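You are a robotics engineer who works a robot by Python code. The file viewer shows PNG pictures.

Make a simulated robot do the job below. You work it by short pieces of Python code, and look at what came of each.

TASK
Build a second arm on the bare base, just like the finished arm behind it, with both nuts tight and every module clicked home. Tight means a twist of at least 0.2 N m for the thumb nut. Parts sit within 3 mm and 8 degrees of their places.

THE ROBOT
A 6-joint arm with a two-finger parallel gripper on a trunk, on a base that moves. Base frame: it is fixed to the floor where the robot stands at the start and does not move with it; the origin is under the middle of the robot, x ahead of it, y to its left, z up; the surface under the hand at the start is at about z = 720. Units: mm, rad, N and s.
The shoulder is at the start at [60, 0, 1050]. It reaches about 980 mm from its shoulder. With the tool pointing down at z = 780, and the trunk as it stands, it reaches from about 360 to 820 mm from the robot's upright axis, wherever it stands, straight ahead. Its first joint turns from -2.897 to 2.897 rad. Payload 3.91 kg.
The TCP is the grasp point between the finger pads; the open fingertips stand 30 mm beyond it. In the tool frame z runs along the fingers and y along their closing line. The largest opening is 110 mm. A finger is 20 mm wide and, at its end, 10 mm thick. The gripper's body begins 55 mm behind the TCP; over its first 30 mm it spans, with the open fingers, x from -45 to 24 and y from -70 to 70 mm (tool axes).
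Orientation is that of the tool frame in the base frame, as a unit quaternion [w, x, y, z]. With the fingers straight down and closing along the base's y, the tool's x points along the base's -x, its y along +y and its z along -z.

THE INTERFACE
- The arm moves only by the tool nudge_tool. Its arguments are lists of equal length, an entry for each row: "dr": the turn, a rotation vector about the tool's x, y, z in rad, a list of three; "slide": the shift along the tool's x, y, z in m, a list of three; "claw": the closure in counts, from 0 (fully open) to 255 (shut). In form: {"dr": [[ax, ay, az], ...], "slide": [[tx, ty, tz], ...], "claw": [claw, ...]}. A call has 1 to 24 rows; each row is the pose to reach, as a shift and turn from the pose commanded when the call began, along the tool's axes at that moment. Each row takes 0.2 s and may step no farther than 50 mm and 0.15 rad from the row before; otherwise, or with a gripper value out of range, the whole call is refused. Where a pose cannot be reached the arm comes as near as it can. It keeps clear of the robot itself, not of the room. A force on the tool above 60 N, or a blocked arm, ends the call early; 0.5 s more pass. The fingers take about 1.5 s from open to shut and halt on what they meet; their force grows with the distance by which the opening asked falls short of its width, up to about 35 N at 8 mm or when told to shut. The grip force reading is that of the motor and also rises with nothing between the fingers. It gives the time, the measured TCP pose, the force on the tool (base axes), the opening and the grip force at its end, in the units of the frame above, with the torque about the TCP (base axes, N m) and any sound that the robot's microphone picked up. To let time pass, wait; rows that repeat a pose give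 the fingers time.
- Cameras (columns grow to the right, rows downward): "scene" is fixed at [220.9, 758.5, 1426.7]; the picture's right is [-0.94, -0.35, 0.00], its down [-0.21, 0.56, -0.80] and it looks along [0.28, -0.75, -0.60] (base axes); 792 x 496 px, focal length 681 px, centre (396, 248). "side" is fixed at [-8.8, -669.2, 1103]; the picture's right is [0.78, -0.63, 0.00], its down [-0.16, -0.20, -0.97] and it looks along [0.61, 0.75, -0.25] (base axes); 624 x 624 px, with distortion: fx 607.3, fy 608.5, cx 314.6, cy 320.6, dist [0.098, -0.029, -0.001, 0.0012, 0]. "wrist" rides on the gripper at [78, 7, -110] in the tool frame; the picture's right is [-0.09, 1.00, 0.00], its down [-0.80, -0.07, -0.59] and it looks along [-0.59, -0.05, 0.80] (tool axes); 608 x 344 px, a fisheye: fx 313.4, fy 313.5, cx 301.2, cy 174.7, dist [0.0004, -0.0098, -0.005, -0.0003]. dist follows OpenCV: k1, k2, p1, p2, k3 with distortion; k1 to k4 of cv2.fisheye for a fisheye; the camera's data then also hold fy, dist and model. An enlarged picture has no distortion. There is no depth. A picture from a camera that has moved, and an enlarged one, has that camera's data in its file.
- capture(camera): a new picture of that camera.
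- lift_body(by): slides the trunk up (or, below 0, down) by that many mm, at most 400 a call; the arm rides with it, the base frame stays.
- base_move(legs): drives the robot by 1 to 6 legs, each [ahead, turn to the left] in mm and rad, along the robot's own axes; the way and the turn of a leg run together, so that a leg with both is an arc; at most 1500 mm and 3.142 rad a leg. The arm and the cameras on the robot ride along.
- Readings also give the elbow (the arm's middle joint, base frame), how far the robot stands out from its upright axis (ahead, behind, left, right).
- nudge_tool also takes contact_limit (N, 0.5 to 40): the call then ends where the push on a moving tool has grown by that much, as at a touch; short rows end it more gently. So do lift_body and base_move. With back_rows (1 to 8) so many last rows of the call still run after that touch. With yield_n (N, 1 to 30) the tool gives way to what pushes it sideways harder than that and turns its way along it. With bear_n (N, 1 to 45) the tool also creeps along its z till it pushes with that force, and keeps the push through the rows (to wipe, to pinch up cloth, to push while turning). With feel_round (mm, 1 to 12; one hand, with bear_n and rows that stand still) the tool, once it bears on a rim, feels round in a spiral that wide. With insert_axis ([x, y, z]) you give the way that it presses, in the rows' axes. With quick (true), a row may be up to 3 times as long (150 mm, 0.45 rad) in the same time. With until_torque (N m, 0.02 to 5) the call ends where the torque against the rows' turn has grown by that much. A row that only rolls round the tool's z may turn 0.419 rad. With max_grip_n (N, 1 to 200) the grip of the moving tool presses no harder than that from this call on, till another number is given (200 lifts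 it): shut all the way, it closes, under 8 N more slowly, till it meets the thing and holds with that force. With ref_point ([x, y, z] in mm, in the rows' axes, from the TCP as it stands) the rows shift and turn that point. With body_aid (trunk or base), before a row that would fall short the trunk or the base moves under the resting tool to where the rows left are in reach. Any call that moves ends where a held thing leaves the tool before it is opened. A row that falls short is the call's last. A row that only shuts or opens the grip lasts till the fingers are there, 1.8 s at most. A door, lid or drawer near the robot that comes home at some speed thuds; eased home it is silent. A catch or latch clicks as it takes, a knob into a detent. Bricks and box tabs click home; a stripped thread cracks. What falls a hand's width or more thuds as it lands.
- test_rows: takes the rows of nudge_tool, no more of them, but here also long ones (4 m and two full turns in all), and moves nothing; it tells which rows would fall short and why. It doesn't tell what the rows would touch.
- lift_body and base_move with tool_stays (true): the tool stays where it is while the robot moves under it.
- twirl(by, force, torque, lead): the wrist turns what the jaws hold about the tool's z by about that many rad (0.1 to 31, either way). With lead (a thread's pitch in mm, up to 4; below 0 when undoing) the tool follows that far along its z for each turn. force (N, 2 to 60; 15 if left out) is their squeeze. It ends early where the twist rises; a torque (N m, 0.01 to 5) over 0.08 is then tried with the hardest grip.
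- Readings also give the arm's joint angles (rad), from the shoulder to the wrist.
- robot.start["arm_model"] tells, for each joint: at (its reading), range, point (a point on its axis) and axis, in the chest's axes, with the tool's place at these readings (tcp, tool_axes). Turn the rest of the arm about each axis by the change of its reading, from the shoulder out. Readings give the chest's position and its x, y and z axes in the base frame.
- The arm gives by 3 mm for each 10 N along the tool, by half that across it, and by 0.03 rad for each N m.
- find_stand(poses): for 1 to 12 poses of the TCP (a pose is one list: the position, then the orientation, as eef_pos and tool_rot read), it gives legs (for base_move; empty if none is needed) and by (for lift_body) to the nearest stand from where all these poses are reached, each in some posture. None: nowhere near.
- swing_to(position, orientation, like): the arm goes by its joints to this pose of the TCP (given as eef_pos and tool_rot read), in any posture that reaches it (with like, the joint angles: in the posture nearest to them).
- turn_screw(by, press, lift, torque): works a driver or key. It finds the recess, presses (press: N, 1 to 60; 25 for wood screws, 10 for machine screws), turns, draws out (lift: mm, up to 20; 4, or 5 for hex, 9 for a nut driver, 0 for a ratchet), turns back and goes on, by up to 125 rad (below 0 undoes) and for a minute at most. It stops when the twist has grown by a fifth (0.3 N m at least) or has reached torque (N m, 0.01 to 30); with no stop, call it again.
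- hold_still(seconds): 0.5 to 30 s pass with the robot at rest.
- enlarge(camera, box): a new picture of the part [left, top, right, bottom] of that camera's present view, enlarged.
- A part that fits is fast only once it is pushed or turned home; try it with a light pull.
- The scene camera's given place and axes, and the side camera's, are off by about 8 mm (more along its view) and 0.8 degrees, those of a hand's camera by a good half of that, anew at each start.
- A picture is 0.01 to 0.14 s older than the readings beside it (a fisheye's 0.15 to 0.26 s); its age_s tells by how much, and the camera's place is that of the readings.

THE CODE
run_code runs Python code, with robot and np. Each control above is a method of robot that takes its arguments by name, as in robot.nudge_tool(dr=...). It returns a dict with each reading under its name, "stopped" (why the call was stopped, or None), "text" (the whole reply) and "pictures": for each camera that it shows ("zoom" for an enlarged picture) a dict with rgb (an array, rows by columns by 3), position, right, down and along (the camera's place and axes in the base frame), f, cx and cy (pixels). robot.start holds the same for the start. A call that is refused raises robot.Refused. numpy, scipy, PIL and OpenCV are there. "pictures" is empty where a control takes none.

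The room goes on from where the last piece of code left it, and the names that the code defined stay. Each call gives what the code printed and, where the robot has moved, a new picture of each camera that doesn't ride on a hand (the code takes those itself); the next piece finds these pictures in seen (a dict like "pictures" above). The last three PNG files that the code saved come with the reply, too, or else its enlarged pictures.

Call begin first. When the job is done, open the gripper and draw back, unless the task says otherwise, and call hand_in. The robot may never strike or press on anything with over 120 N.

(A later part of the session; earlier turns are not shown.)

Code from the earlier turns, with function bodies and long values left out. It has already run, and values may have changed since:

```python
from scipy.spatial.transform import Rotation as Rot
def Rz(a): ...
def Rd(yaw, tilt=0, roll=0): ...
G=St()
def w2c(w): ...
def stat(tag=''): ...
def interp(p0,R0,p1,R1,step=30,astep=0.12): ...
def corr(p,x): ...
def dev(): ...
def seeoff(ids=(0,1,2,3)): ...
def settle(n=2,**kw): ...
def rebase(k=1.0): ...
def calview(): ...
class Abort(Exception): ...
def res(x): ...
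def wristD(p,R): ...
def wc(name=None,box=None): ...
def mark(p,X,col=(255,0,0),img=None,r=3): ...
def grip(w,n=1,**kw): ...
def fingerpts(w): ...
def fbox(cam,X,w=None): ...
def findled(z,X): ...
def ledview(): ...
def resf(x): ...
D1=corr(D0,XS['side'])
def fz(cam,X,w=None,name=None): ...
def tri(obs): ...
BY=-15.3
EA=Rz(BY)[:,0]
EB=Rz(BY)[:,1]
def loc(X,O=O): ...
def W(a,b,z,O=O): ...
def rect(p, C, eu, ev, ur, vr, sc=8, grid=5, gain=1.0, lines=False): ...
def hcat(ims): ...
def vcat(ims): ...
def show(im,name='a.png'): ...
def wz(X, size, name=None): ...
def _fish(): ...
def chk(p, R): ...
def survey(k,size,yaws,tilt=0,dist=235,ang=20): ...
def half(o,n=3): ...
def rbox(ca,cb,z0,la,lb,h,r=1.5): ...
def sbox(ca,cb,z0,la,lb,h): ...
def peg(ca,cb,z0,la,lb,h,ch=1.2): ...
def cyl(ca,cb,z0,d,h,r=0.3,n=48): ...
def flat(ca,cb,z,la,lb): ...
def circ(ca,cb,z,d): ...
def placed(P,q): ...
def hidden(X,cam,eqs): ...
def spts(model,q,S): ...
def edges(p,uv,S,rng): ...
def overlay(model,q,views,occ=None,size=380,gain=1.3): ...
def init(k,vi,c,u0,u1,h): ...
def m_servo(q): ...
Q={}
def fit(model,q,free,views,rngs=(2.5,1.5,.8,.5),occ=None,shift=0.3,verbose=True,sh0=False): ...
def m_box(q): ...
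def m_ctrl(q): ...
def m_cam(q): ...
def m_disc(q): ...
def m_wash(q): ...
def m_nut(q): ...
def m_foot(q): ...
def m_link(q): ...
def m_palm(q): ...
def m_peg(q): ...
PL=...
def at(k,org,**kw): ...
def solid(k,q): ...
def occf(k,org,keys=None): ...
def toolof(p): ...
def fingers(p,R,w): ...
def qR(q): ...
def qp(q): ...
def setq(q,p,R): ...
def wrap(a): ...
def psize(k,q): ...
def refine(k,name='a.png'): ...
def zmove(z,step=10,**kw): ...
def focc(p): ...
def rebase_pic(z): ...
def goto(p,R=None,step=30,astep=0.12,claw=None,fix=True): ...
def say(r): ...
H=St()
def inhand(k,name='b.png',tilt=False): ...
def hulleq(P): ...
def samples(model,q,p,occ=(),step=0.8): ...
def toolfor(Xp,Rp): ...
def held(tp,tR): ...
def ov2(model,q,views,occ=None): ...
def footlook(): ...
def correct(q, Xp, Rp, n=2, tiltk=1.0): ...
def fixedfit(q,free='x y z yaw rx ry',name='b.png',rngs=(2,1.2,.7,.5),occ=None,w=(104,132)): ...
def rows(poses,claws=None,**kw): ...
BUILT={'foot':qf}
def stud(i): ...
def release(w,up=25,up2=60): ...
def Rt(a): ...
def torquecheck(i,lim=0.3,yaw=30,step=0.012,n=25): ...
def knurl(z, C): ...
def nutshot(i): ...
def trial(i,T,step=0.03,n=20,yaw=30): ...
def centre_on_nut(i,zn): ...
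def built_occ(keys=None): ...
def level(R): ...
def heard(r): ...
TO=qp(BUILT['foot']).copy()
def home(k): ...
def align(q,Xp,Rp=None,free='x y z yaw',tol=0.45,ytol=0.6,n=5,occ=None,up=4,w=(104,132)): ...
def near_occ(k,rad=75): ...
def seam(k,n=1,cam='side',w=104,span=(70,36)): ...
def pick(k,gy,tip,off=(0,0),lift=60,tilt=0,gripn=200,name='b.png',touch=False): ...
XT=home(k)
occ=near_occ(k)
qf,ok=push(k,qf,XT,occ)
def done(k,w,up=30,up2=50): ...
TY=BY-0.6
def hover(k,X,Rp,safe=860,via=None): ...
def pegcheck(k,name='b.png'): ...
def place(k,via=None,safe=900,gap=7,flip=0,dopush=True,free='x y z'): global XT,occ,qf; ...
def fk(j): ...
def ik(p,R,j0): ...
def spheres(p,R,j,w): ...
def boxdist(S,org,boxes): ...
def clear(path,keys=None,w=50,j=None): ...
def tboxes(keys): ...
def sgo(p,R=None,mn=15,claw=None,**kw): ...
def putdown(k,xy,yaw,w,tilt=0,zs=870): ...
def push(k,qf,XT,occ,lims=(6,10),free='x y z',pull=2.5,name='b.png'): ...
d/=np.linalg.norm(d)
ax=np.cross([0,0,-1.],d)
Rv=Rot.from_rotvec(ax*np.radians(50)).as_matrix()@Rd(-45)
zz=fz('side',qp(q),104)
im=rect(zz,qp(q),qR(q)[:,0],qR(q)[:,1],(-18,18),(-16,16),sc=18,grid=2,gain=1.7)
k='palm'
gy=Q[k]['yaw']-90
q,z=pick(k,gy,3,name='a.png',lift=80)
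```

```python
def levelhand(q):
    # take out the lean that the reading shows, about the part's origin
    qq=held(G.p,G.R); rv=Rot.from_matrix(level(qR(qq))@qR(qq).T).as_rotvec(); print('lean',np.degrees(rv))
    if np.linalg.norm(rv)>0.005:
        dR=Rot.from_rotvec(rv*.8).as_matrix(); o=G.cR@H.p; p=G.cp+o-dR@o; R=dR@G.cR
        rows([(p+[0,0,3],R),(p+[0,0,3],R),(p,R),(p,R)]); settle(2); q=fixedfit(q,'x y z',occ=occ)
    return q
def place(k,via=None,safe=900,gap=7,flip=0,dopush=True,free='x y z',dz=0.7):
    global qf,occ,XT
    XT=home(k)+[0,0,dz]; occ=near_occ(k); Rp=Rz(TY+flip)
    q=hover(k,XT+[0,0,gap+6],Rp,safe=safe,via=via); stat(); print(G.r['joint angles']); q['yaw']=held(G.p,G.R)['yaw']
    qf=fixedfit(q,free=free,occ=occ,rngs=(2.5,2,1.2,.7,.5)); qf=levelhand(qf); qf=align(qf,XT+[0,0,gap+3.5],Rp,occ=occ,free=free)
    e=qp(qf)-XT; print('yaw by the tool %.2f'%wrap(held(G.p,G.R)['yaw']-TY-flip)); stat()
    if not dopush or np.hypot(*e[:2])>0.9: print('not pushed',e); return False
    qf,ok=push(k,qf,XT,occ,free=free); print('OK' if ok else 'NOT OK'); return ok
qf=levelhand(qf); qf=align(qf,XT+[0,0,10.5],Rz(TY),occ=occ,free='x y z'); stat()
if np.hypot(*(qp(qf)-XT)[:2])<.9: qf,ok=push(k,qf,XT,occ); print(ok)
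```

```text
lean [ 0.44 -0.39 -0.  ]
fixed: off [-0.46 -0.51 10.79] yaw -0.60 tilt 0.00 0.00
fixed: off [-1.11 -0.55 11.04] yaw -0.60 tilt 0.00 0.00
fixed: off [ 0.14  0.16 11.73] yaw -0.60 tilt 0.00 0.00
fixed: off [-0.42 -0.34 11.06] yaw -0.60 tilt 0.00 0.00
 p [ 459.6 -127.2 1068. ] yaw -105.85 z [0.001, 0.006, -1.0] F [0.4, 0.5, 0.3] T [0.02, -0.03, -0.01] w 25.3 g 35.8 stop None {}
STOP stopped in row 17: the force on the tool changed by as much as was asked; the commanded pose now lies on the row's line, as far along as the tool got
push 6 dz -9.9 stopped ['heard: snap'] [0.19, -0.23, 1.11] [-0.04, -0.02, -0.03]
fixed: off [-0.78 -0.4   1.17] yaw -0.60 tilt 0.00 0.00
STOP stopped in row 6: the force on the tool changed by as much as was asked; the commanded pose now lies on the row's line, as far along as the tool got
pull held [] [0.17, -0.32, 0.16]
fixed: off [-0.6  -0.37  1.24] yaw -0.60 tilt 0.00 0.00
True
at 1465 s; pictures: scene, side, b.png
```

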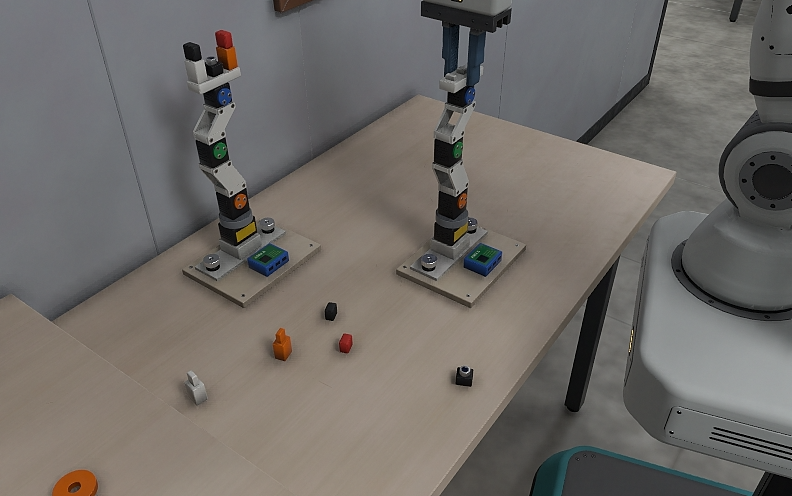

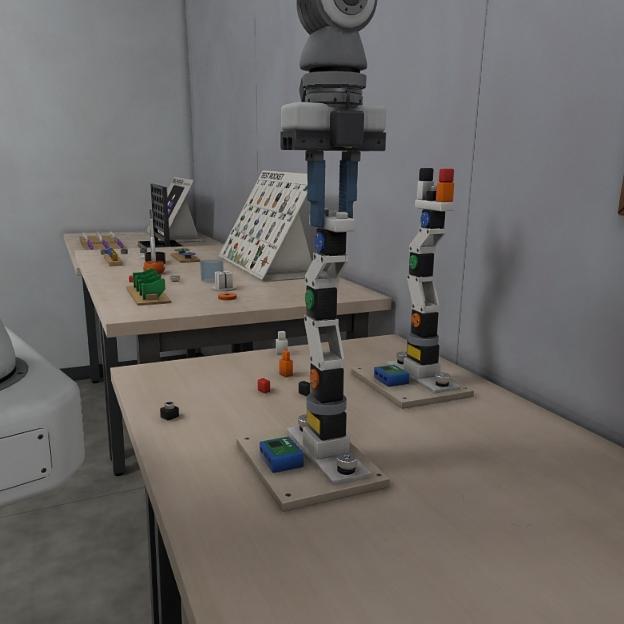

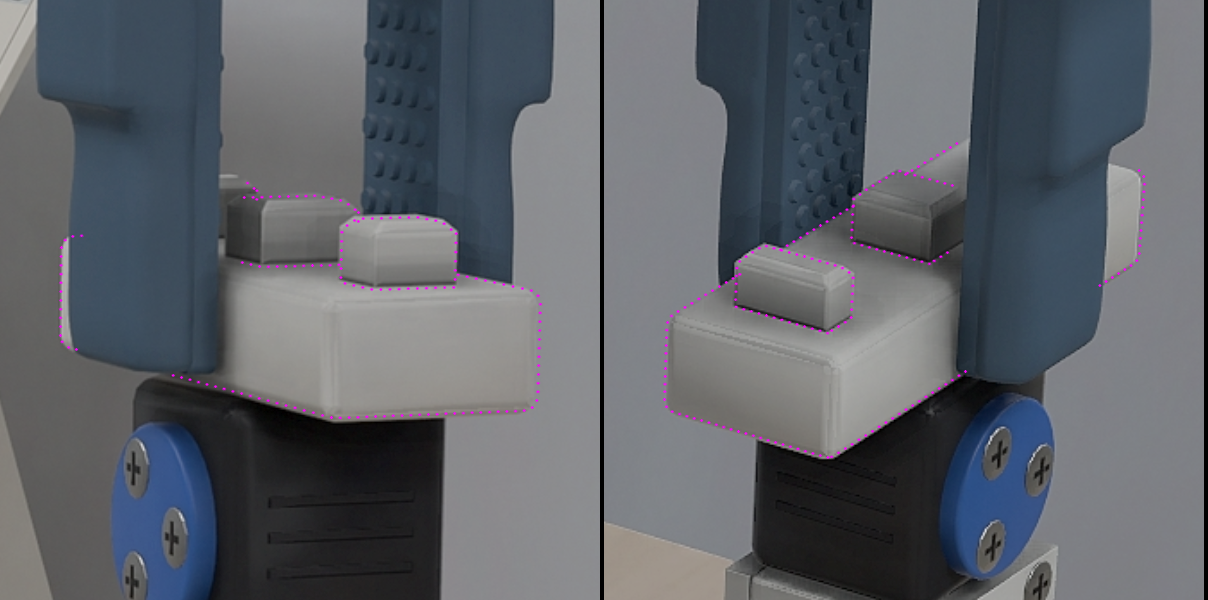

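```python
done(k,38,up=30,up2=25)
k='cam'; gy=wrap(Q[k]['yaw']+180); TL=12; R=Rd(gy,TL); X=qp(Q[k])+[0,0,4.5]-30*R[:,2]; top=X-R[:,2]*50
sgo([520,150,1120],Rd(0),claw=w2c(33)); H.k='palm'; BUILT['palm']=fixedfit(BUILT['palm'],'x y z yaw',occ=occ,name='c.png')
sgo([460,170,900],R); sgo(top,R); print(G.r['joint angles'])
q,z=pick(k,gy,4.5,tilt=TL,name='a.png',lift=35,gripn=25)
sgo([440,170,840]); putdown(k,(480,215),-169.6+75,33,zs=840)
```

```text
fixed: off [-0.73  0.35  1.43] yaw -0.29 tilt 0.00 0.00
[-0.382, 0.623, 0.0, 2.274, 0.098, 0.449, 0.112]
cam refined [364.34 133.68 719.4 ] d [ 0.82 -0.37] yaw -169.81 d -0.18
cam refined [363.43 133.5  719.4 ] d [-0.09 -0.55] yaw -169.47 d 0.16
lateral fix [ 0.62 -0.06 -0.13]
cam refined [364.16 133.69 719.4 ] d [ 0.64 -0.36] yaw -169.99 d -0.36
part in tool [-0.69 -0.12 34.46]
clock: 1484.3 | eef_pos: [370.7, 135.0, 751.8] | force: [-0.5, -0.2, 1.1] | mean force: [-0.09, -0.16, 0.66] | wrist_torque: [0.04, -0.01, -0.01] | width: 19.4 | grip_force: 22.5
clock: 1487.1 | eef_pos: [369.7, 134.2, 787.9] | force: [-0.4, -0.1, 0.5] | mean force: [0.35, 0.05, 0.01] | wrist_torque: [0.04, 0.04, -0.02] | width: 19.4 | grip_force: 22.8
in hand [-0.71 -0.   34.45] moved [0.02 0.  ] dyaw -0.14 tilt 0.04 0.21
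STOP stopped in row 14: the force on the tool changed by as much as was asked; the commanded pose now lies on the row's line, as far along as the tool got
set down -1.6496699108555504 True []
cam refined [480.54 216.45 719.4 ] d [0.54 1.45] yaw -94.37 d 0.23
at 1502 s; pictures: scene, side, c.png, a.png, b.png
```

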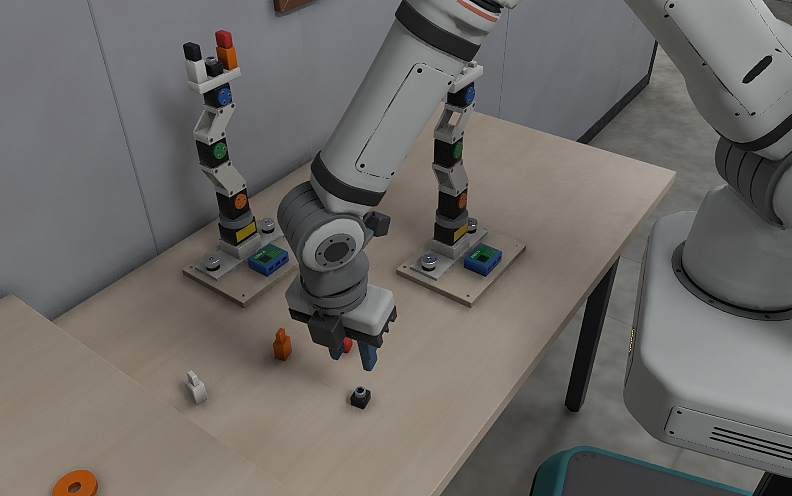

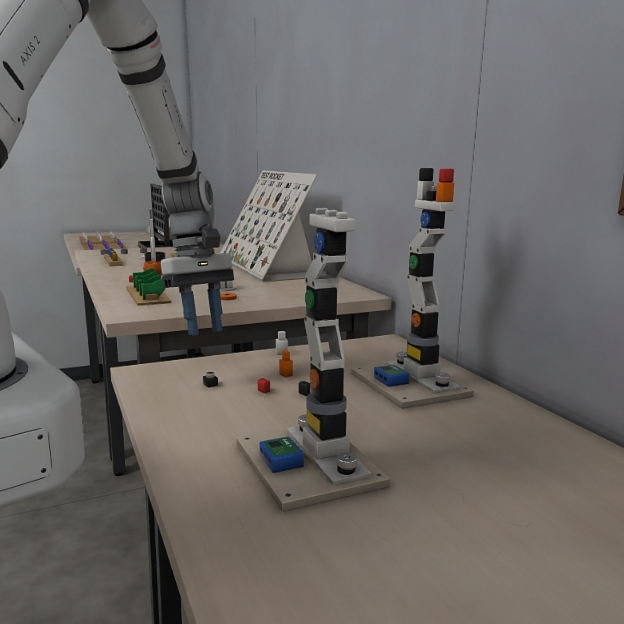

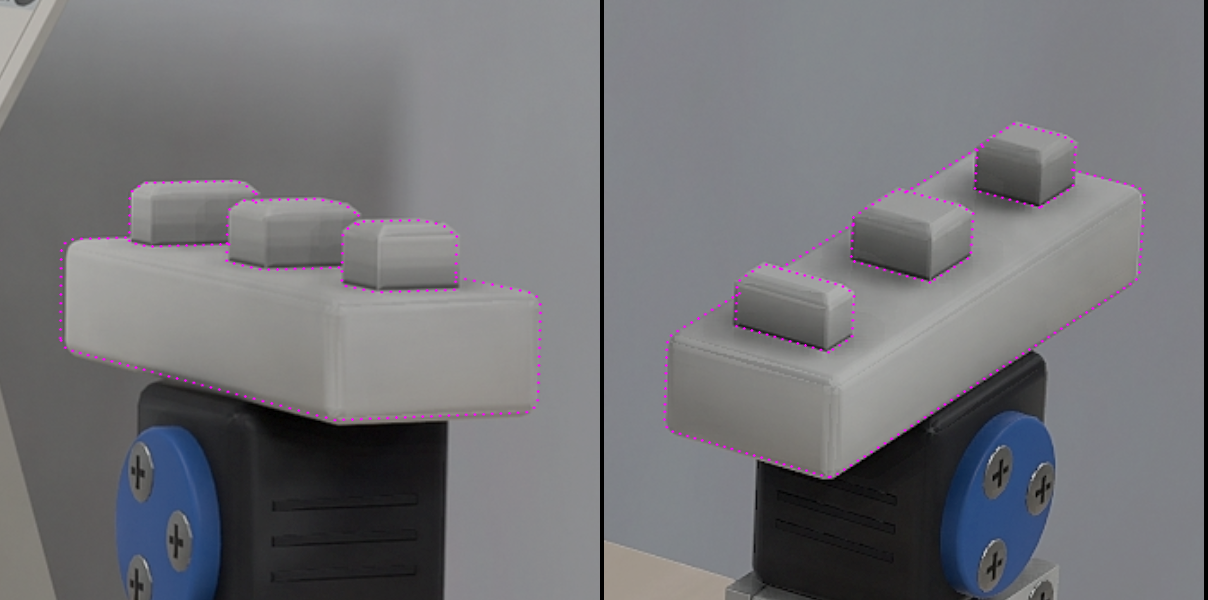

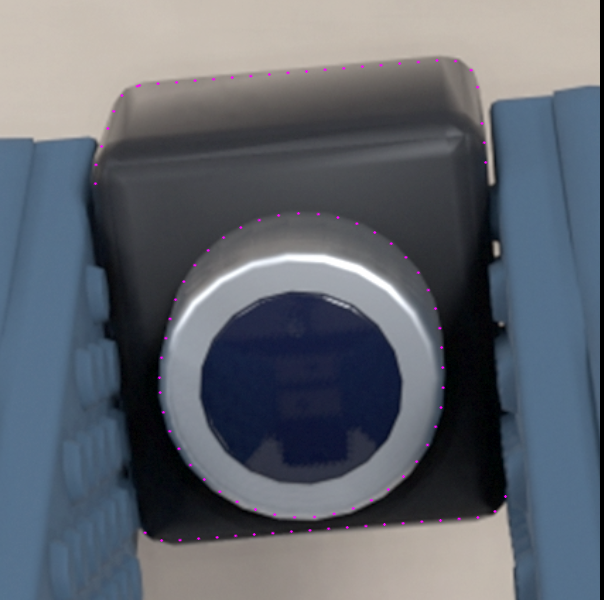

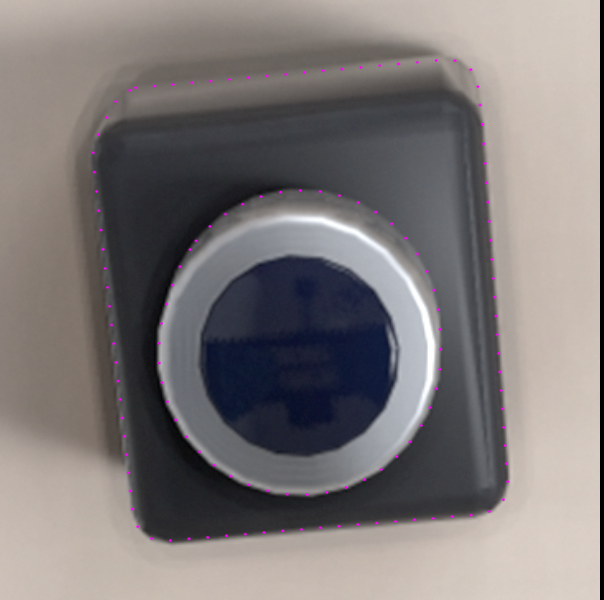

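```python
TO[:2]+=(qp(BUILT['palm'])-home('palm'))[:2]; TY=BY-0.5
gy=Q[k]['yaw']+90
sgo([Q[k]['x'],Q[k]['y'],840],Rd(gy),claw=w2c(35)); sgo(qp(Q[k])+[0,0,85])
q,z=pick(k,gy,3.5,name='a.png',lift=70,gripn=25)
sgo([520,150,1130],Rd(40))
ok=place(k,safe=1130,dz=0.9)
```

```text
cam refined [479.83 214.34 719.4 ] d [-0.71 -2.11] yaw -95.01 d -0.64
cam refined [480.41 215.06 719.4 ] d [-0.12 -1.38] yaw -94.16 d 0.21
lateral fix [-0.75 -0.08 -0.  ]
cam refined [480.12 215.12 719.4 ] d [-0.42 -1.33] yaw -94.34 d 0.02
part in tool [ 0.3   0.16 31.82]
clock: 1514.3 | eef_pos: [480.1, 215.3, 750.9] | force: [-0.5, -0.5, 0.1] | mean force: [0.41, 0.48, 0.34] | wrist_torque: [0.01, 0.0, -0.02] | width: 21.5 | grip_force: 20.8
clock: 1517.6 | eef_pos: [479.3, 215.4, 821.9] | force: [0.2, -0.2, 0.2] | mean force: [0.16, -0.02, -0.06] | wrist_torque: [0.02, 0.02, -0.05] | width: 21.5 | grip_force: 20.7
in hand [-0.38  0.   31.83] moved [ 0.68 -0.06] dyaw -0.77 tilt 0.33 -0.25
 p [ 461.  -125.5 1084.1] yaw 74.40 z [-0.002, -0.001, -1.0] F [0.3, -0.4, -0.1] T [-0.01, 0.0, 0.05] w 21.5 g 20.7 stop None {}
[0.304, 0.11, 0.0, 1.99, 0.0, 1.044, -1.602]
fixed: off [ 0.25  1.83 14.48] yaw -0.59 tilt 0.00 0.00
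lean [ 0.07 -0.09  0.  ]
fixed: off [-1.48  0.71 11.27] yaw -0.51 tilt 0.00 0.00
fixed: off [-0.74 -0.11 12.03] yaw -0.50 tilt 0.00 0.00
fixed: off [-1.13  0.94 11.19] yaw -0.50 tilt 0.00 0.00
fixed: off [-0.49  0.67 10.92] yaw -0.50 tilt 0.00 0.00
yaw by the tool -0.09
 p [ 459.4 -126.3 1081.4] yaw 74.40 z [-0.002, -0.001, -1.0] F [-0.3, 0.0, -0.1] T [-0.01, 0.03, 0.01] w 21.5 g 20.7 stop None {}
STOP stopped in row 18: the force on the tool changed by as much as was asked; the commanded pose now lies on the row's line, as far along as the tool got
push 6 dz -10.7 stopped ['heard: snap'] [-0.34, 0.22, 0.93] [0.02, 0.02, 0.02]
fixed: off [-0.17  0.3   1.13] yaw -0.50 tilt 0.00 0.00
STOP stopped in row 6: the force on the tool changed by as much as was asked; the commanded pose now lies on the row's line, as far along as the tool got
pull held [] [0.12, 0.03, 0.13]
fixed: off [-0.75 -0.01  1.12] yaw -0.50 tilt 0.00 0.00
OK
at 1542 s; pictures: scene, side, a.png, b.png
```

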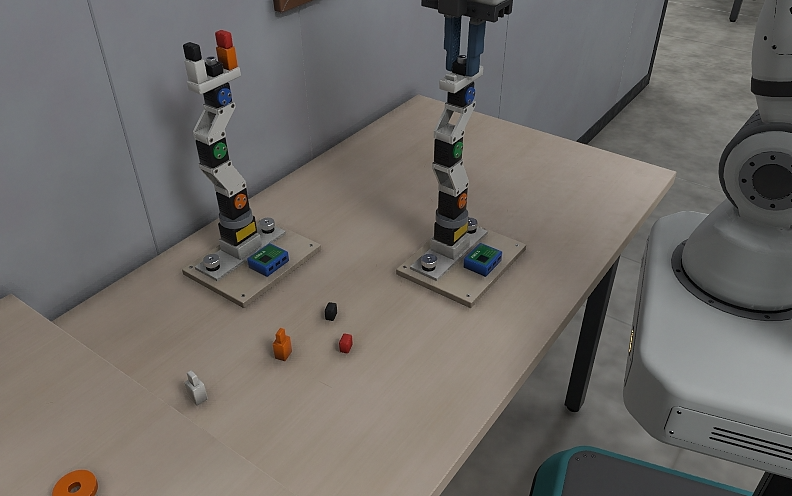

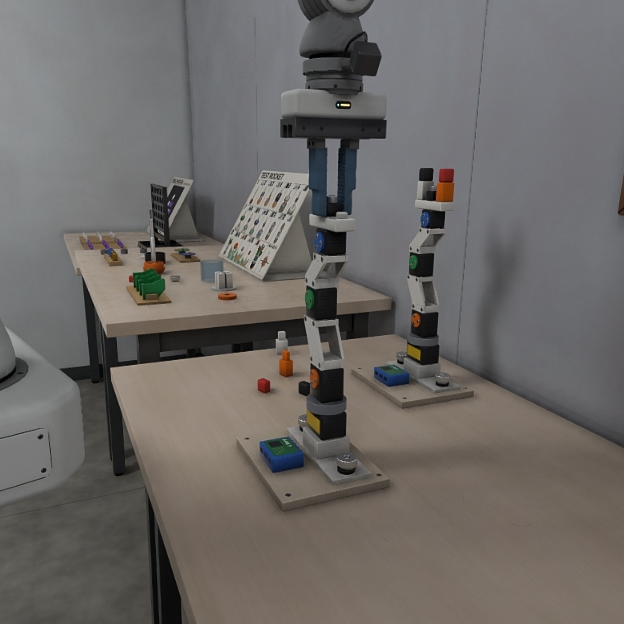

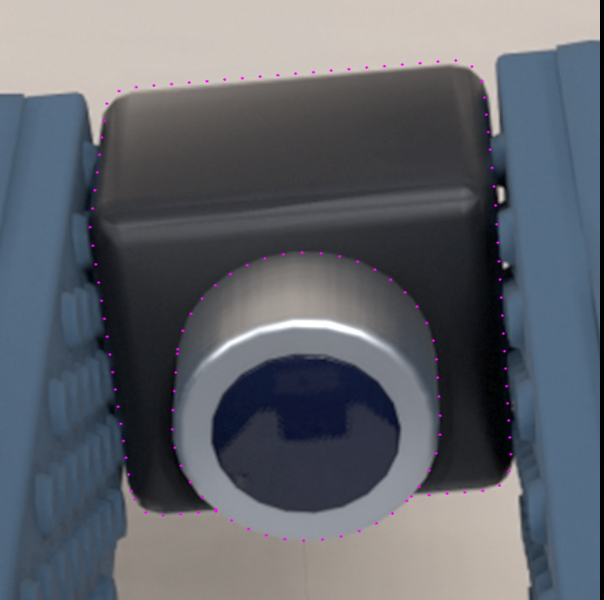

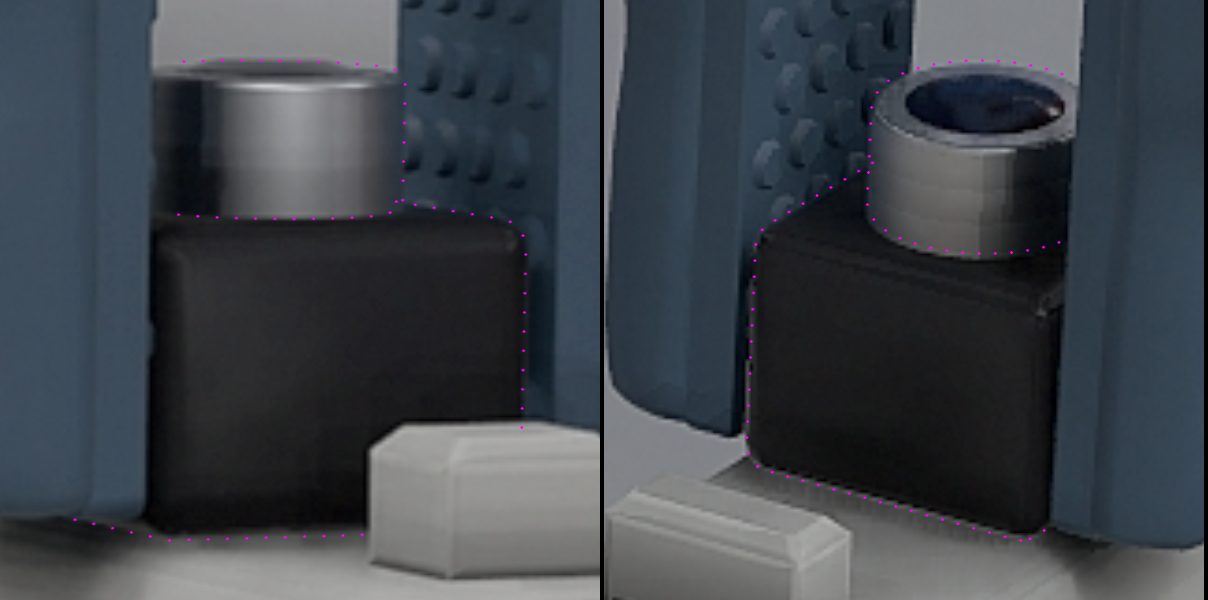

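```python
done(k,33,up=30,up2=25)
k='ofinger'; gy=Q[k]['yaw']+90
sgo([560,150,1130],Rd(gy),claw=w2c(35)); H.k='palm'; BUILT['palm']=fixedfit(BUILT['palm'],'x y z',occ=near_occ('palm'),name=None); TO[:2]+=0.6*(qp(BUILT['palm'])-home('palm'))[:2]
sgo(qp(Q[k])+[0,0,180]); sgo(qp(Q[k])+[0,0,105])
q,z=pick(k,gy,6,name='a.png',lift=70,gripn=25)
sgo([540,130,1140],Rd(40))
ok=place(k,safe=1140,dz=0.9)
```

```text
fixed: off [-0.69  0.17  1.26] yaw -0.29 tilt 0.00 0.00
ofinger refined [614.61 174.63 719.4 ] d [-1.1  -1.13] yaw -89.66 d 0.13
ofinger refined [614.05 176.37 719.4 ] d [-1.65  0.61] yaw -89.50 d 0.30
lateral fix [-0.79 -0.11 -0.  ]
ofinger refined [614.9  176.07 719.4 ] d [-0.81  0.31] yaw -89.93 d -0.14
part in tool [-0.94  0.5  36.23]
clock: 1561.0 | eef_pos: [613.6, 175.0, 755.8] | force: [0.7, -1.2, 0.7] | mean force: [-0.48, -0.24, 0.91] | wrist_torque: [-0.02, -0.02, 0.02] | width: 21.7 | grip_force: 20.4
clock: 1564.2 | eef_pos: [613.0, 175.8, 825.2] | force: [0.1, 0.6, 0.5] | mean force: [-0.01, 0.0, 0.15] | wrist_torque: [0.02, -0.01, 0.01] | width: 21.7 | grip_force: 21.2
in hand [-0.41  0.05 36.23] moved [-0.54  0.04] dyaw 0.40 tilt -0.01 0.27
 p [ 452.  -152.6 1088.4] yaw 73.90 z [0.003, 0.002, -1.0] F [0.8, -0.2, -0.1] T [0.01, 0.01, -0.01] w 21.7 g 20.4 stop None {}
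[0.374, 0.103, 0.0, 1.984, 0.003, 1.051, -1.669]
fixed: off [-1.37  0.87 13.77] yaw -0.56 tilt 0.00 0.00
lean [-0.14  0.18 -0.  ]
fixed: off [-0.5   0.13 12.16] yaw -0.51 tilt 0.00 0.00
fixed: off [-0.9   1.2  11.16] yaw -0.50 tilt 0.00 0.00
fixed: off [ 0.    0.3  11.71] yaw -0.50 tilt 0.00 0.00
fixed: off [-1.25  0.64 11.07] yaw -0.50 tilt 0.00 0.00
fixed: off [-0.99  0.7  11.17] yaw -0.50 tilt 0.00 0.00
yaw by the tool -0.06
 p [ 452.2 -153.7 1086.4] yaw 73.90 z [0.005, 0.004, -1.0] F [-0.7, 0.1, 0.5] T [0.0, 0.06, -0.01] w 21.7 g 20.5 stop None {}
STOP stopped in row 17: the force on the tool changed by as much as was asked; the commanded pose now lies on the row's line, as far along as the tool got
push 6 dz -10.5 stopped ['heard: snap'] [0.13, 0.02, 1.05] [0.02, -0.01, -0.03]
fixed: off [-0.95  0.24  1.09] yaw -0.50 tilt 0.00 0.00
STOP stopped in row 6: the force on the tool changed by as much as was asked; the commanded pose now lies on the row's line, as far along as the tool got
pull held [] [0.26, -0.05, -0.42]
fixed: off [-0.81  0.31  1.17] yaw -0.50 tilt 0.00 0.00
OK
at 1590 s; pictures: scene, side, a.png, b.png
```

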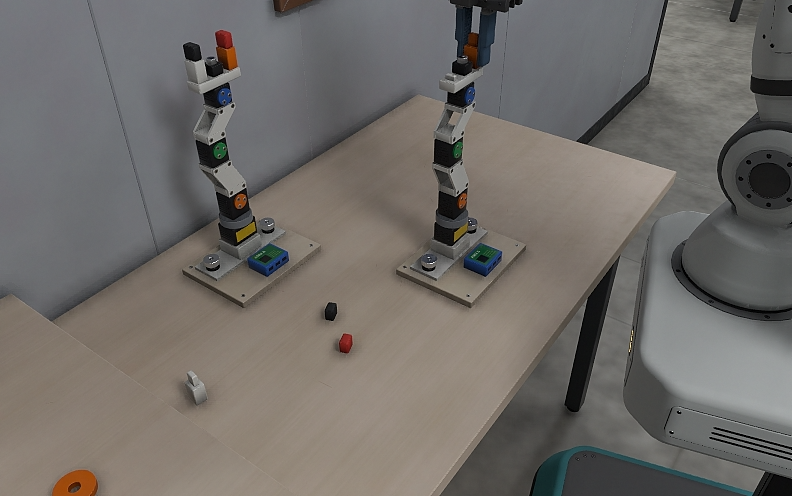

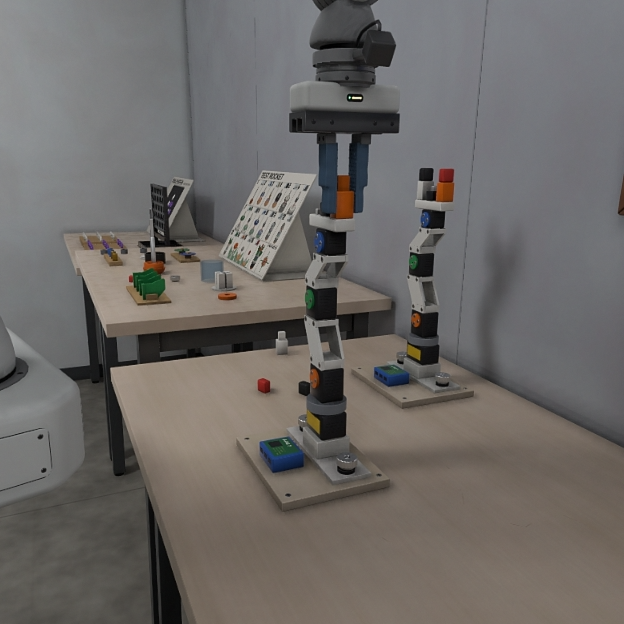

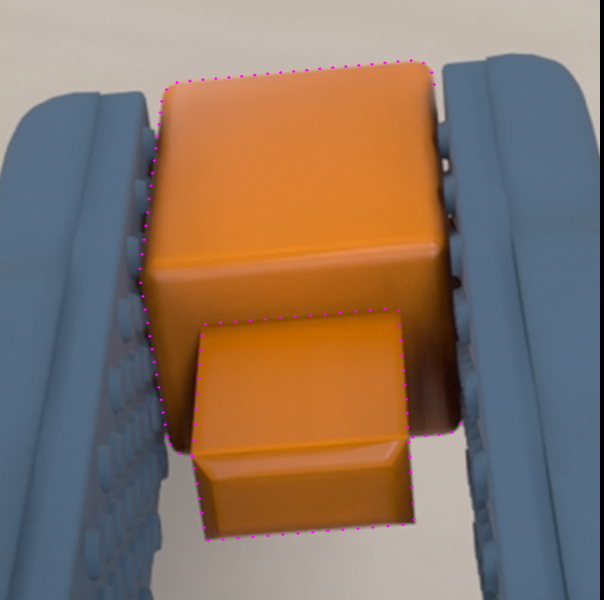

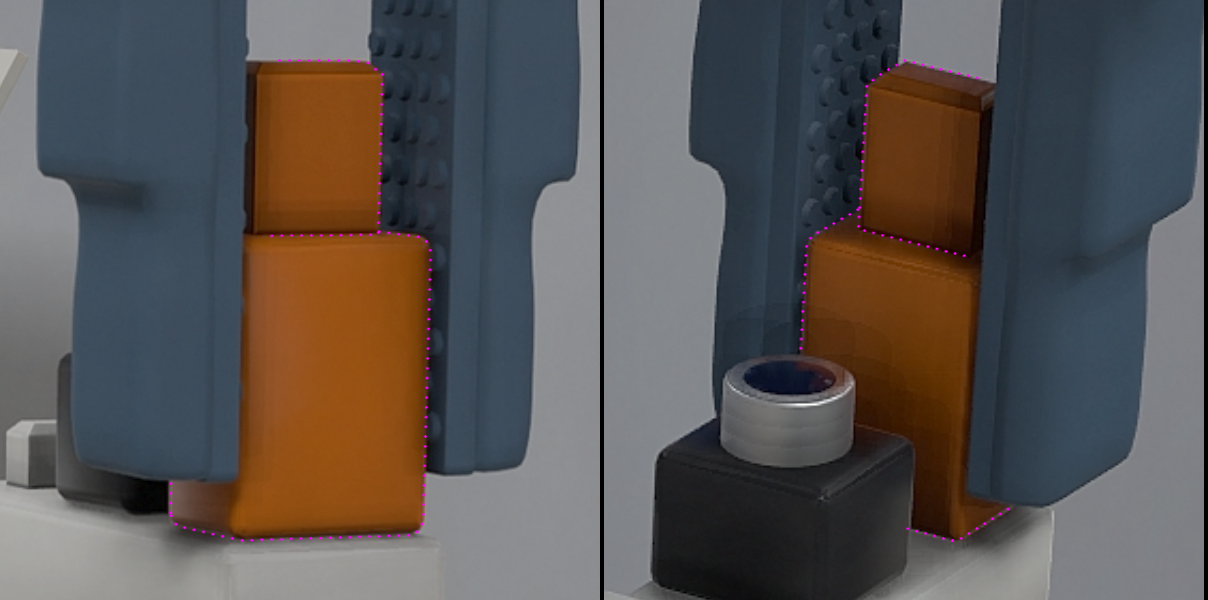

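```python
done(k,34,up=52,up2=15)
k='wfinger'; gy=Q[k]['yaw']-90
sgo([580,170,1150],Rd(gy),claw=w2c(35)); H.k='ofinger'; BUILT['ofinger']=fixedfit(BUILT['ofinger'],'x y z',occ=near_occ('ofinger'),name=None)
sgo(qp(Q[k])+[0,0,200]); sgo(qp(Q[k])+[0,0,105])
q,z=pick(k,gy,8,name='a.png',lift=100,gripn=25)
sgo([620,200,1000],Rd(20)); sgo([540,130,1150],Rd(-50))
ok=place(k,safe=1150,dz=1.0)
```

```text
fixed: off [-0.76  0.16  1.11] yaw -0.50 tilt 0.00 0.00
wfinger refined [683.86 283.74 719.4 ] d [0.5  0.24] yaw 154.73 d 0.14
wfinger refined [684.42 283.79 719.4 ] d [1.06 0.29] yaw 154.53 d -0.06
lateral fix [-0.27  0.07 -0.  ]
wfinger refined [683.81 283.81 719.4 ] d [0.46 0.3 ] yaw 154.48 d -0.11
part in tool [-0.14 -0.4  38.47]
clock: 1610.1 | eef_pos: [682.9, 281.5, 758.6] | force: [0.6, 0.3, 1.0] | mean force: [0.0, 0.02, 0.56] | wrist_torque: [0.0, 0.0, -0.01] | width: 20.8 | grip_force: 21.7
clock: 1613.8 | eef_pos: [683.4, 282.4, 859.3] | force: [0.1, -0.5, 0.0] | mean force: [0.03, 0.3, -0.44] | wrist_torque: [-0.01, -0.01, -0.04] | width: 20.8 | grip_force: 21.8
in hand [-0.28  0.01 38.47] moved [0.05 0.13] dyaw 0.00 tilt -0.52 -0.01
 p [ 466.2  -97.6 1089.3] yaw -105.44 z [0.002, 0.004, -1.0] F [-0.1, 0.0, -0.3] T [0.0, 0.0, -0.01] w 20.8 g 21.8 stop None {}
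[0.239, 0.099, 0.0, 1.984, 0.005, 1.056, 1.6]
fixed: off [-0.72  0.41 13.48] yaw -0.27 tilt 0.00 0.00
lean [-0.23  0.11  0.  ]
yaw by the tool 0.23
 p [ 466.2  -97.6 1089.3] yaw -105.44 z [0.002, 0.004, -1.0] F [-0.1, 0.0, -0.3] T [0.0, 0.0, -0.01] w 20.8 g 21.8 stop None {}
STOP stopped in row 20: the force on the tool changed by as much as was asked; the commanded pose now lies on the row's line, as far along as the tool got
push 6 dz -11.9 stopped ['heard: snap'] [-0.34, -0.37, 1.33] [-0.13, 0.0, -0.02]
fixed: off [-0.55 -0.05  1.1 ] yaw -0.27 tilt 0.00 0.00
STOP stopped in row 5: the force on the tool changed by as much as was asked; the commanded pose now lies on the row's line, as far along as the tool got
pull held [] [0.11, -0.26, 0.45]
fixed: off [-0.45 -0.27  1.1 ] yaw -0.27 tilt 0.00 0.00
OK
at 1633 s; pictures: scene, side, a.png, b.png
```

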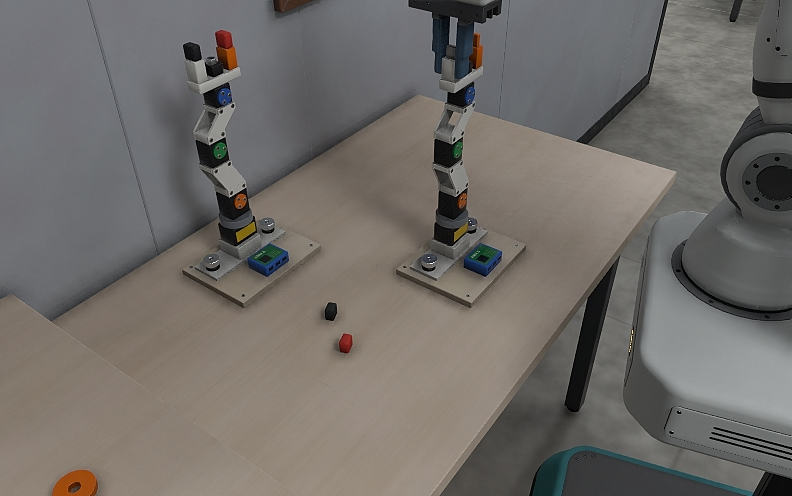

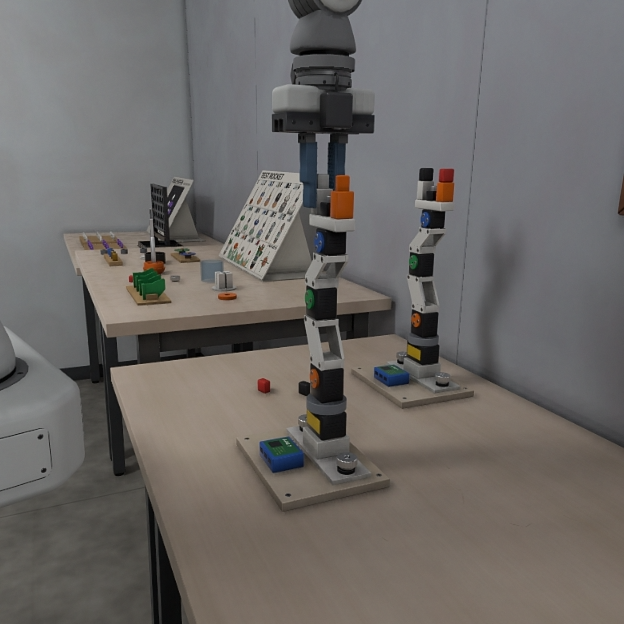

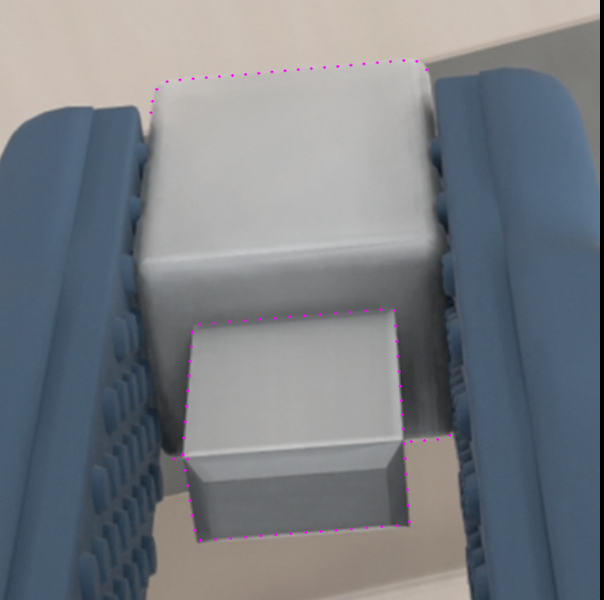

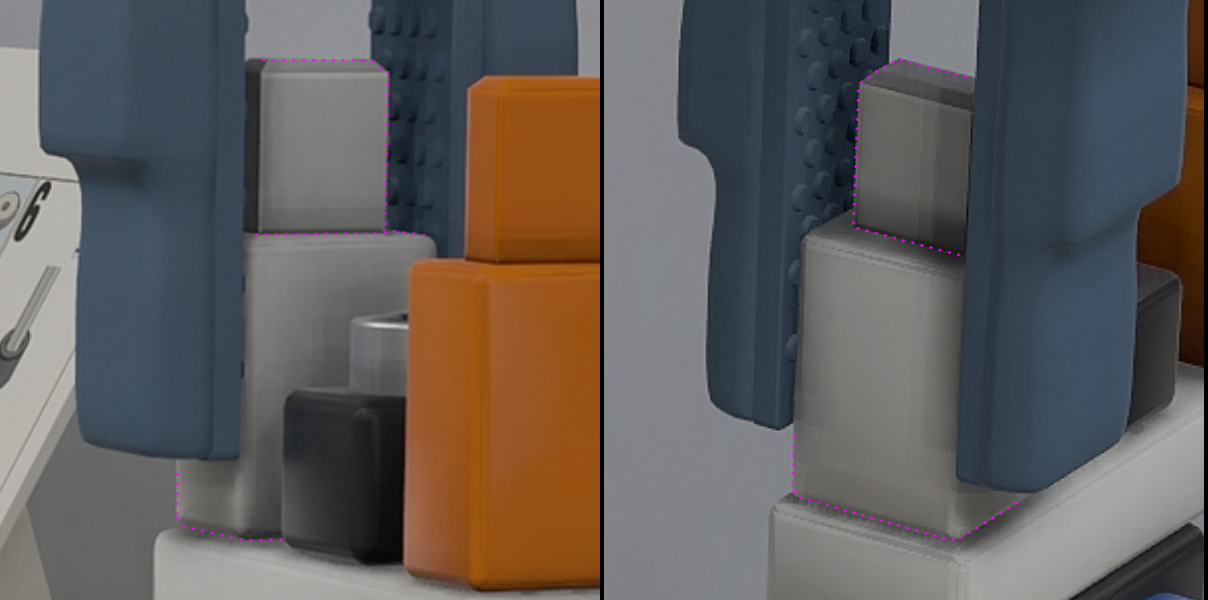

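```python
done(k,34,up=50,up2=15)
k='btip'; gy=Q[k]['yaw']-90; Q['btip']['h']=Q['rtip']['h']=20.7
sgo([580,120,1160],Rd(gy),claw=w2c(34)); H.k='wfinger'; BUILT['wfinger']=fixedfit(BUILT['wfinger'],'x y z',occ=near_occ('wfinger'),name='c.png')
TO[:2]+=0.6*(qp(BUILT['wfinger'])-home('wfinger'))[:2]
sgo(qp(Q[k])+[0,0,180]); sgo(qp(Q[k])+[0,0,85])
q,z=pick(k,gy,5,name='a.png',lift=70,gripn=25)
sgo([570,110,1170],Rd(-50))
ok=place(k,safe=1170,dz=1.1,gap=17)
```

```text
fixed: off [-0.35 -0.1   1.1 ] yaw -0.27 tilt 0.00 0.00
btip refined [584.82  82.14 719.4 ] d [0.66 1.02] yaw 96.94 d -0.13
btip refined [584.93  82.21 719.4 ] d [0.77 1.1 ] yaw 97.16 d 0.09
lateral fix [ 0.32 -0.12 -0.  ]
btip refined [584.77  81.3  719.4 ] d [0.61 0.18] yaw 97.12 d 0.05
part in tool [ 0.51 -0.26 34.41]
clock: 1653.6 | eef_pos: [584.3, 80.2, 754.8] | force: [-0.1, -0.1, 0.2] | mean force: [0.16, 0.05, 0.13] | wrist_torque: [0.01, 0.03, 0.02] | width: 20.7 | grip_force: 20.3
clock: 1656.9 | eef_pos: [582.6, 80.1, 823.9] | force: [0.5, -0.2, -0.4] | mean force: [0.04, 0.2, 0.09] | wrist_torque: [-0.02, 0.01, 0.02] | width: 20.7 | grip_force: 21.0
in hand [-0.79 -0.05 34.42] moved [1.3  0.11] dyaw -0.33 tilt -0.40 0.27
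 p [ 465.1  -98.6 1125.9] yaw -105.37 z [0.004, 0.001, -1.0] F [-0.6, 0.0, 0.0] T [-0.02, -0.02, 0.07] w 20.7 g 21.0 stop None {}
[0.239, 0.063, 0.0, 1.923, 0.002, 1.15, 1.599]
fixed: off [-1.42 -0.35 25.01] yaw -0.30 tilt 0.00 0.00
lean [-0.05  0.25  0.  ]
fixed: off [-0.27  0.37 22.  ] yaw -0.48 tilt 0.00 0.00
yaw by the tool 0.20
 p [ 467.1  -97.8 1123.5] yaw -105.37 z [0.004, 0.001, -1.0] F [0.1, -0.6, 0.5] T [0.01, -0.03, 0.04] w 20.7 g 21.1 stop None {}
STOP stopped in row 7: the force on the tool changed by as much as was asked; the commanded pose now lies on the row's line, as far along as the tool got
push 6 dz -21.2 stopped ['heard: snap'] [0.04, -0.36, 1.0] [0.0, 0.09, -0.03]
fixed: off [-0.78  0.23  1.32] yaw -0.48 tilt 0.00 0.00
STOP stopped in row 5: the force on the tool changed by as much as was asked; the commanded pose now lies on the row's line, as far along as the tool got
pull held [] [0.01, 0.12, 0.17]
fixed: off [-0.8   0.24  1.34] yaw -0.48 tilt 0.00 0.00
OK
at 1678 s; pictures: scene, side, c.png, a.png, b.png
```

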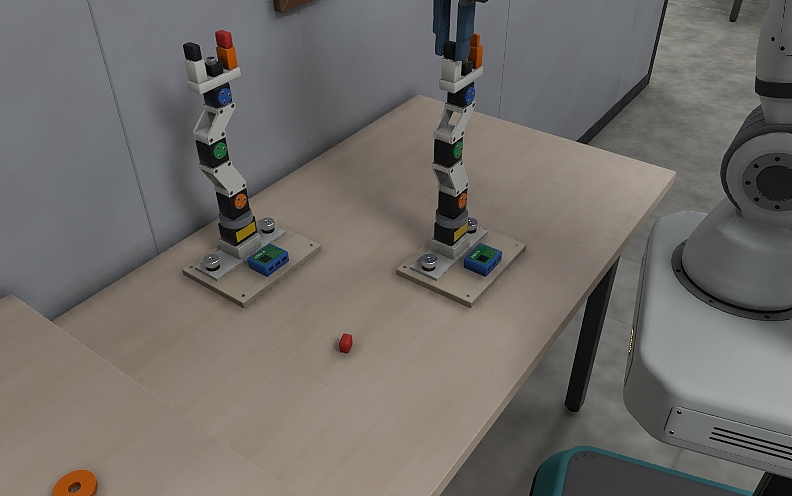

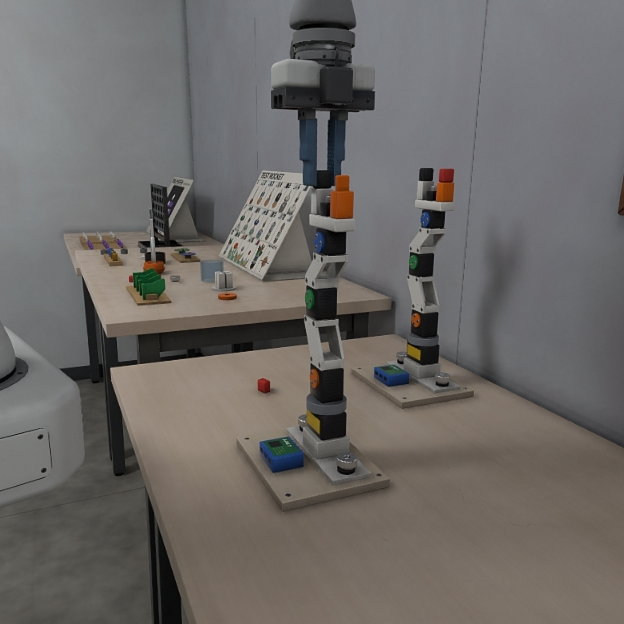

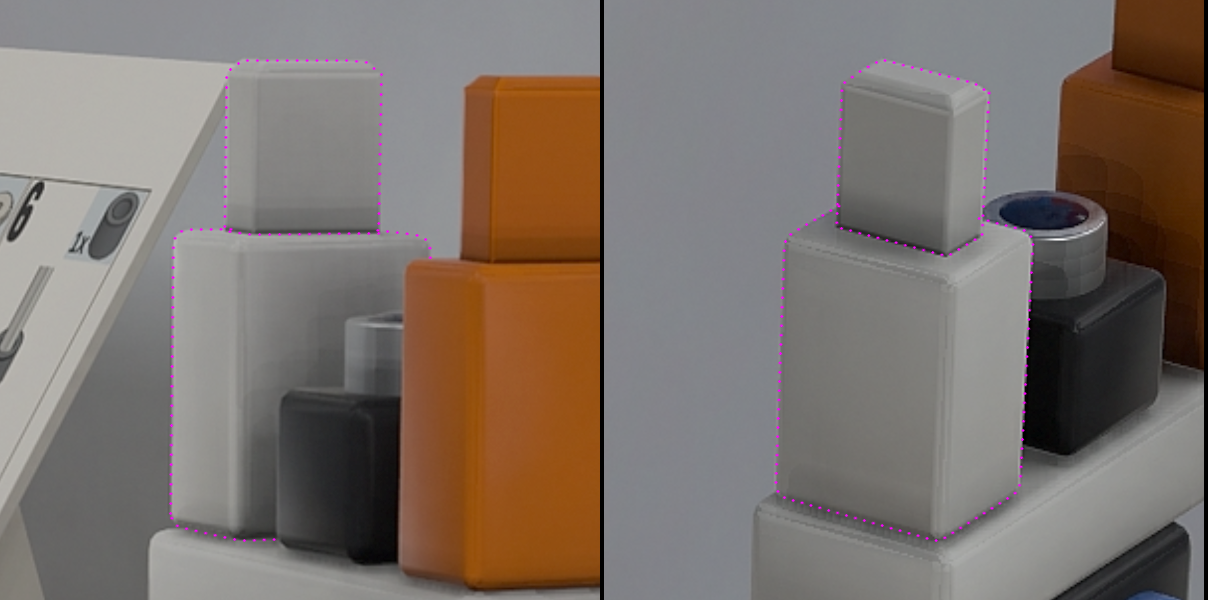

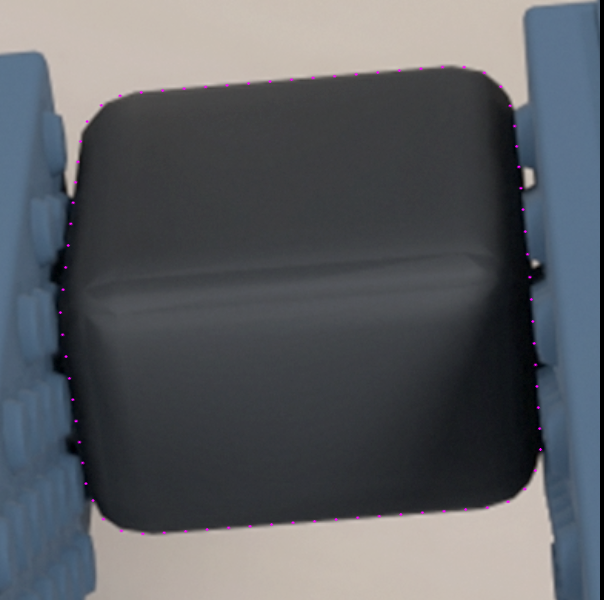

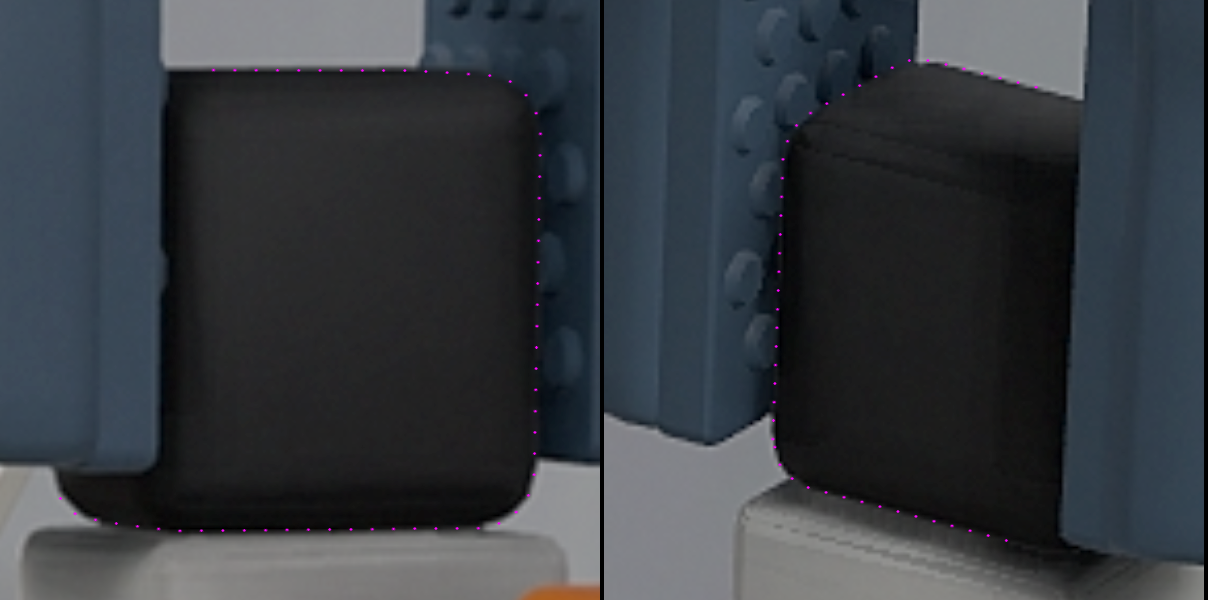

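```python
done(k,33,up=30,up2=25)
k='rtip'; gy=Q[k]['yaw']+90
sgo([560,140,1170],Rd(gy),claw=w2c(34)); H.k='ofinger'; BUILT['ofinger']=fixedfit(BUILT['ofinger'],'x y z',occ=near_occ('ofinger'),name=None)
TO[:2]+=(qp(BUILT['ofinger'])-home('ofinger'))[:2]
sgo(qp(Q[k])+[0,0,180]); sgo(qp(Q[k])+[0,0,85])
q,z=pick(k,gy,5,name='a.png',lift=70,gripn=25)
sgo([550,120,1170],Rd(40))
ok=place(k,safe=1170,dz=1.2,gap=17)
```

```text
fixed: off [-0.72  0.24  1.13] yaw -0.50 tilt 0.00 0.00
rtip refined [536.78 133.12 719.4 ] d [-0.42 -1.48] yaw -85.56 d -0.50
rtip refined [536.6  133.88 719.4 ] d [-0.61 -0.73] yaw -85.54 d -0.48
lateral fix [ 0.5   0.12 -0.  ]
rtip refined [536.56 134.75 719.4 ] d [-0.65  0.15] yaw -85.61 d -0.55
part in tool [ 0.18 -0.11 36.58]
clock: 1698.6 | eef_pos: [536.3, 133.1, 755.7] | force: [1.4, 0.7, -0.1] | mean force: [0.18, 0.0, -0.24] | wrist_torque: [-0.02, 0.07, -0.01] | width: 20.6 | grip_force: 21.1
clock: 1701.7 | eef_pos: [538.1, 133.7, 826.8] | force: [0.5, 0.1, 0.4] | mean force: [0.09, 0.19, 0.09] | wrist_torque: [0.01, 0.06, -0.04] | width: 20.6 | grip_force: 21.2
in hand [ 0.04 -0.01 36.58] moved [0.13 0.  ] dyaw -0.19 tilt -0.38 -0.26
 p [ 452.  -151.8 1128.8] yaw 74.31 z [0.004, 0.008, -1.0] F [-0.3, 0.0, 0.9] T [0.0, -0.01, 0.01] w 20.6 g 21.0 stop None {}
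[0.374, 0.07, 0.0, 1.909, 0.009, 1.161, -1.674]
fixed: off [-0.58  1.3  24.27] yaw -0.49 tilt 0.00 0.00
lean [-0.46  0.23  0.  ]
fixed: off [-0.47  1.49 24.44] yaw -0.49 tilt 0.00 0.00
fixed: off [-0.73  0.36 21.15] yaw -0.50 tilt 0.00 0.00
yaw by the tool 0.01
 p [ 452.5 -153.1 1126.2] yaw 74.31 z [-0.001, -0.006, -1.0] F [0.5, 0.9, -0.2] T [-0.03, 0.0, -0.02] w 20.6 g 20.9 stop None {}
STOP stopped in row 7: the force on the tool changed by as much as was asked; the commanded pose now lies on the row's line, as far along as the tool got
push 6 dz -21.0 stopped ['heard: snap'] [0.0, -0.07, 0.94] [0.03, -0.04, 0.01]
fixed: off [-0.45 -0.45  1.21] yaw -0.50 tilt 0.00 0.00
STOP stopped in row 6: the force on the tool changed by as much as was asked; the commanded pose now lies on the row's line, as far along as the tool got
pull held [] [0.25, -0.29, -0.2]
fixed: off [-0.75  0.56  1.45] yaw -0.50 tilt 0.00 0.00
OK
at 1725 s; pictures: scene, side, a.png, b.png
```

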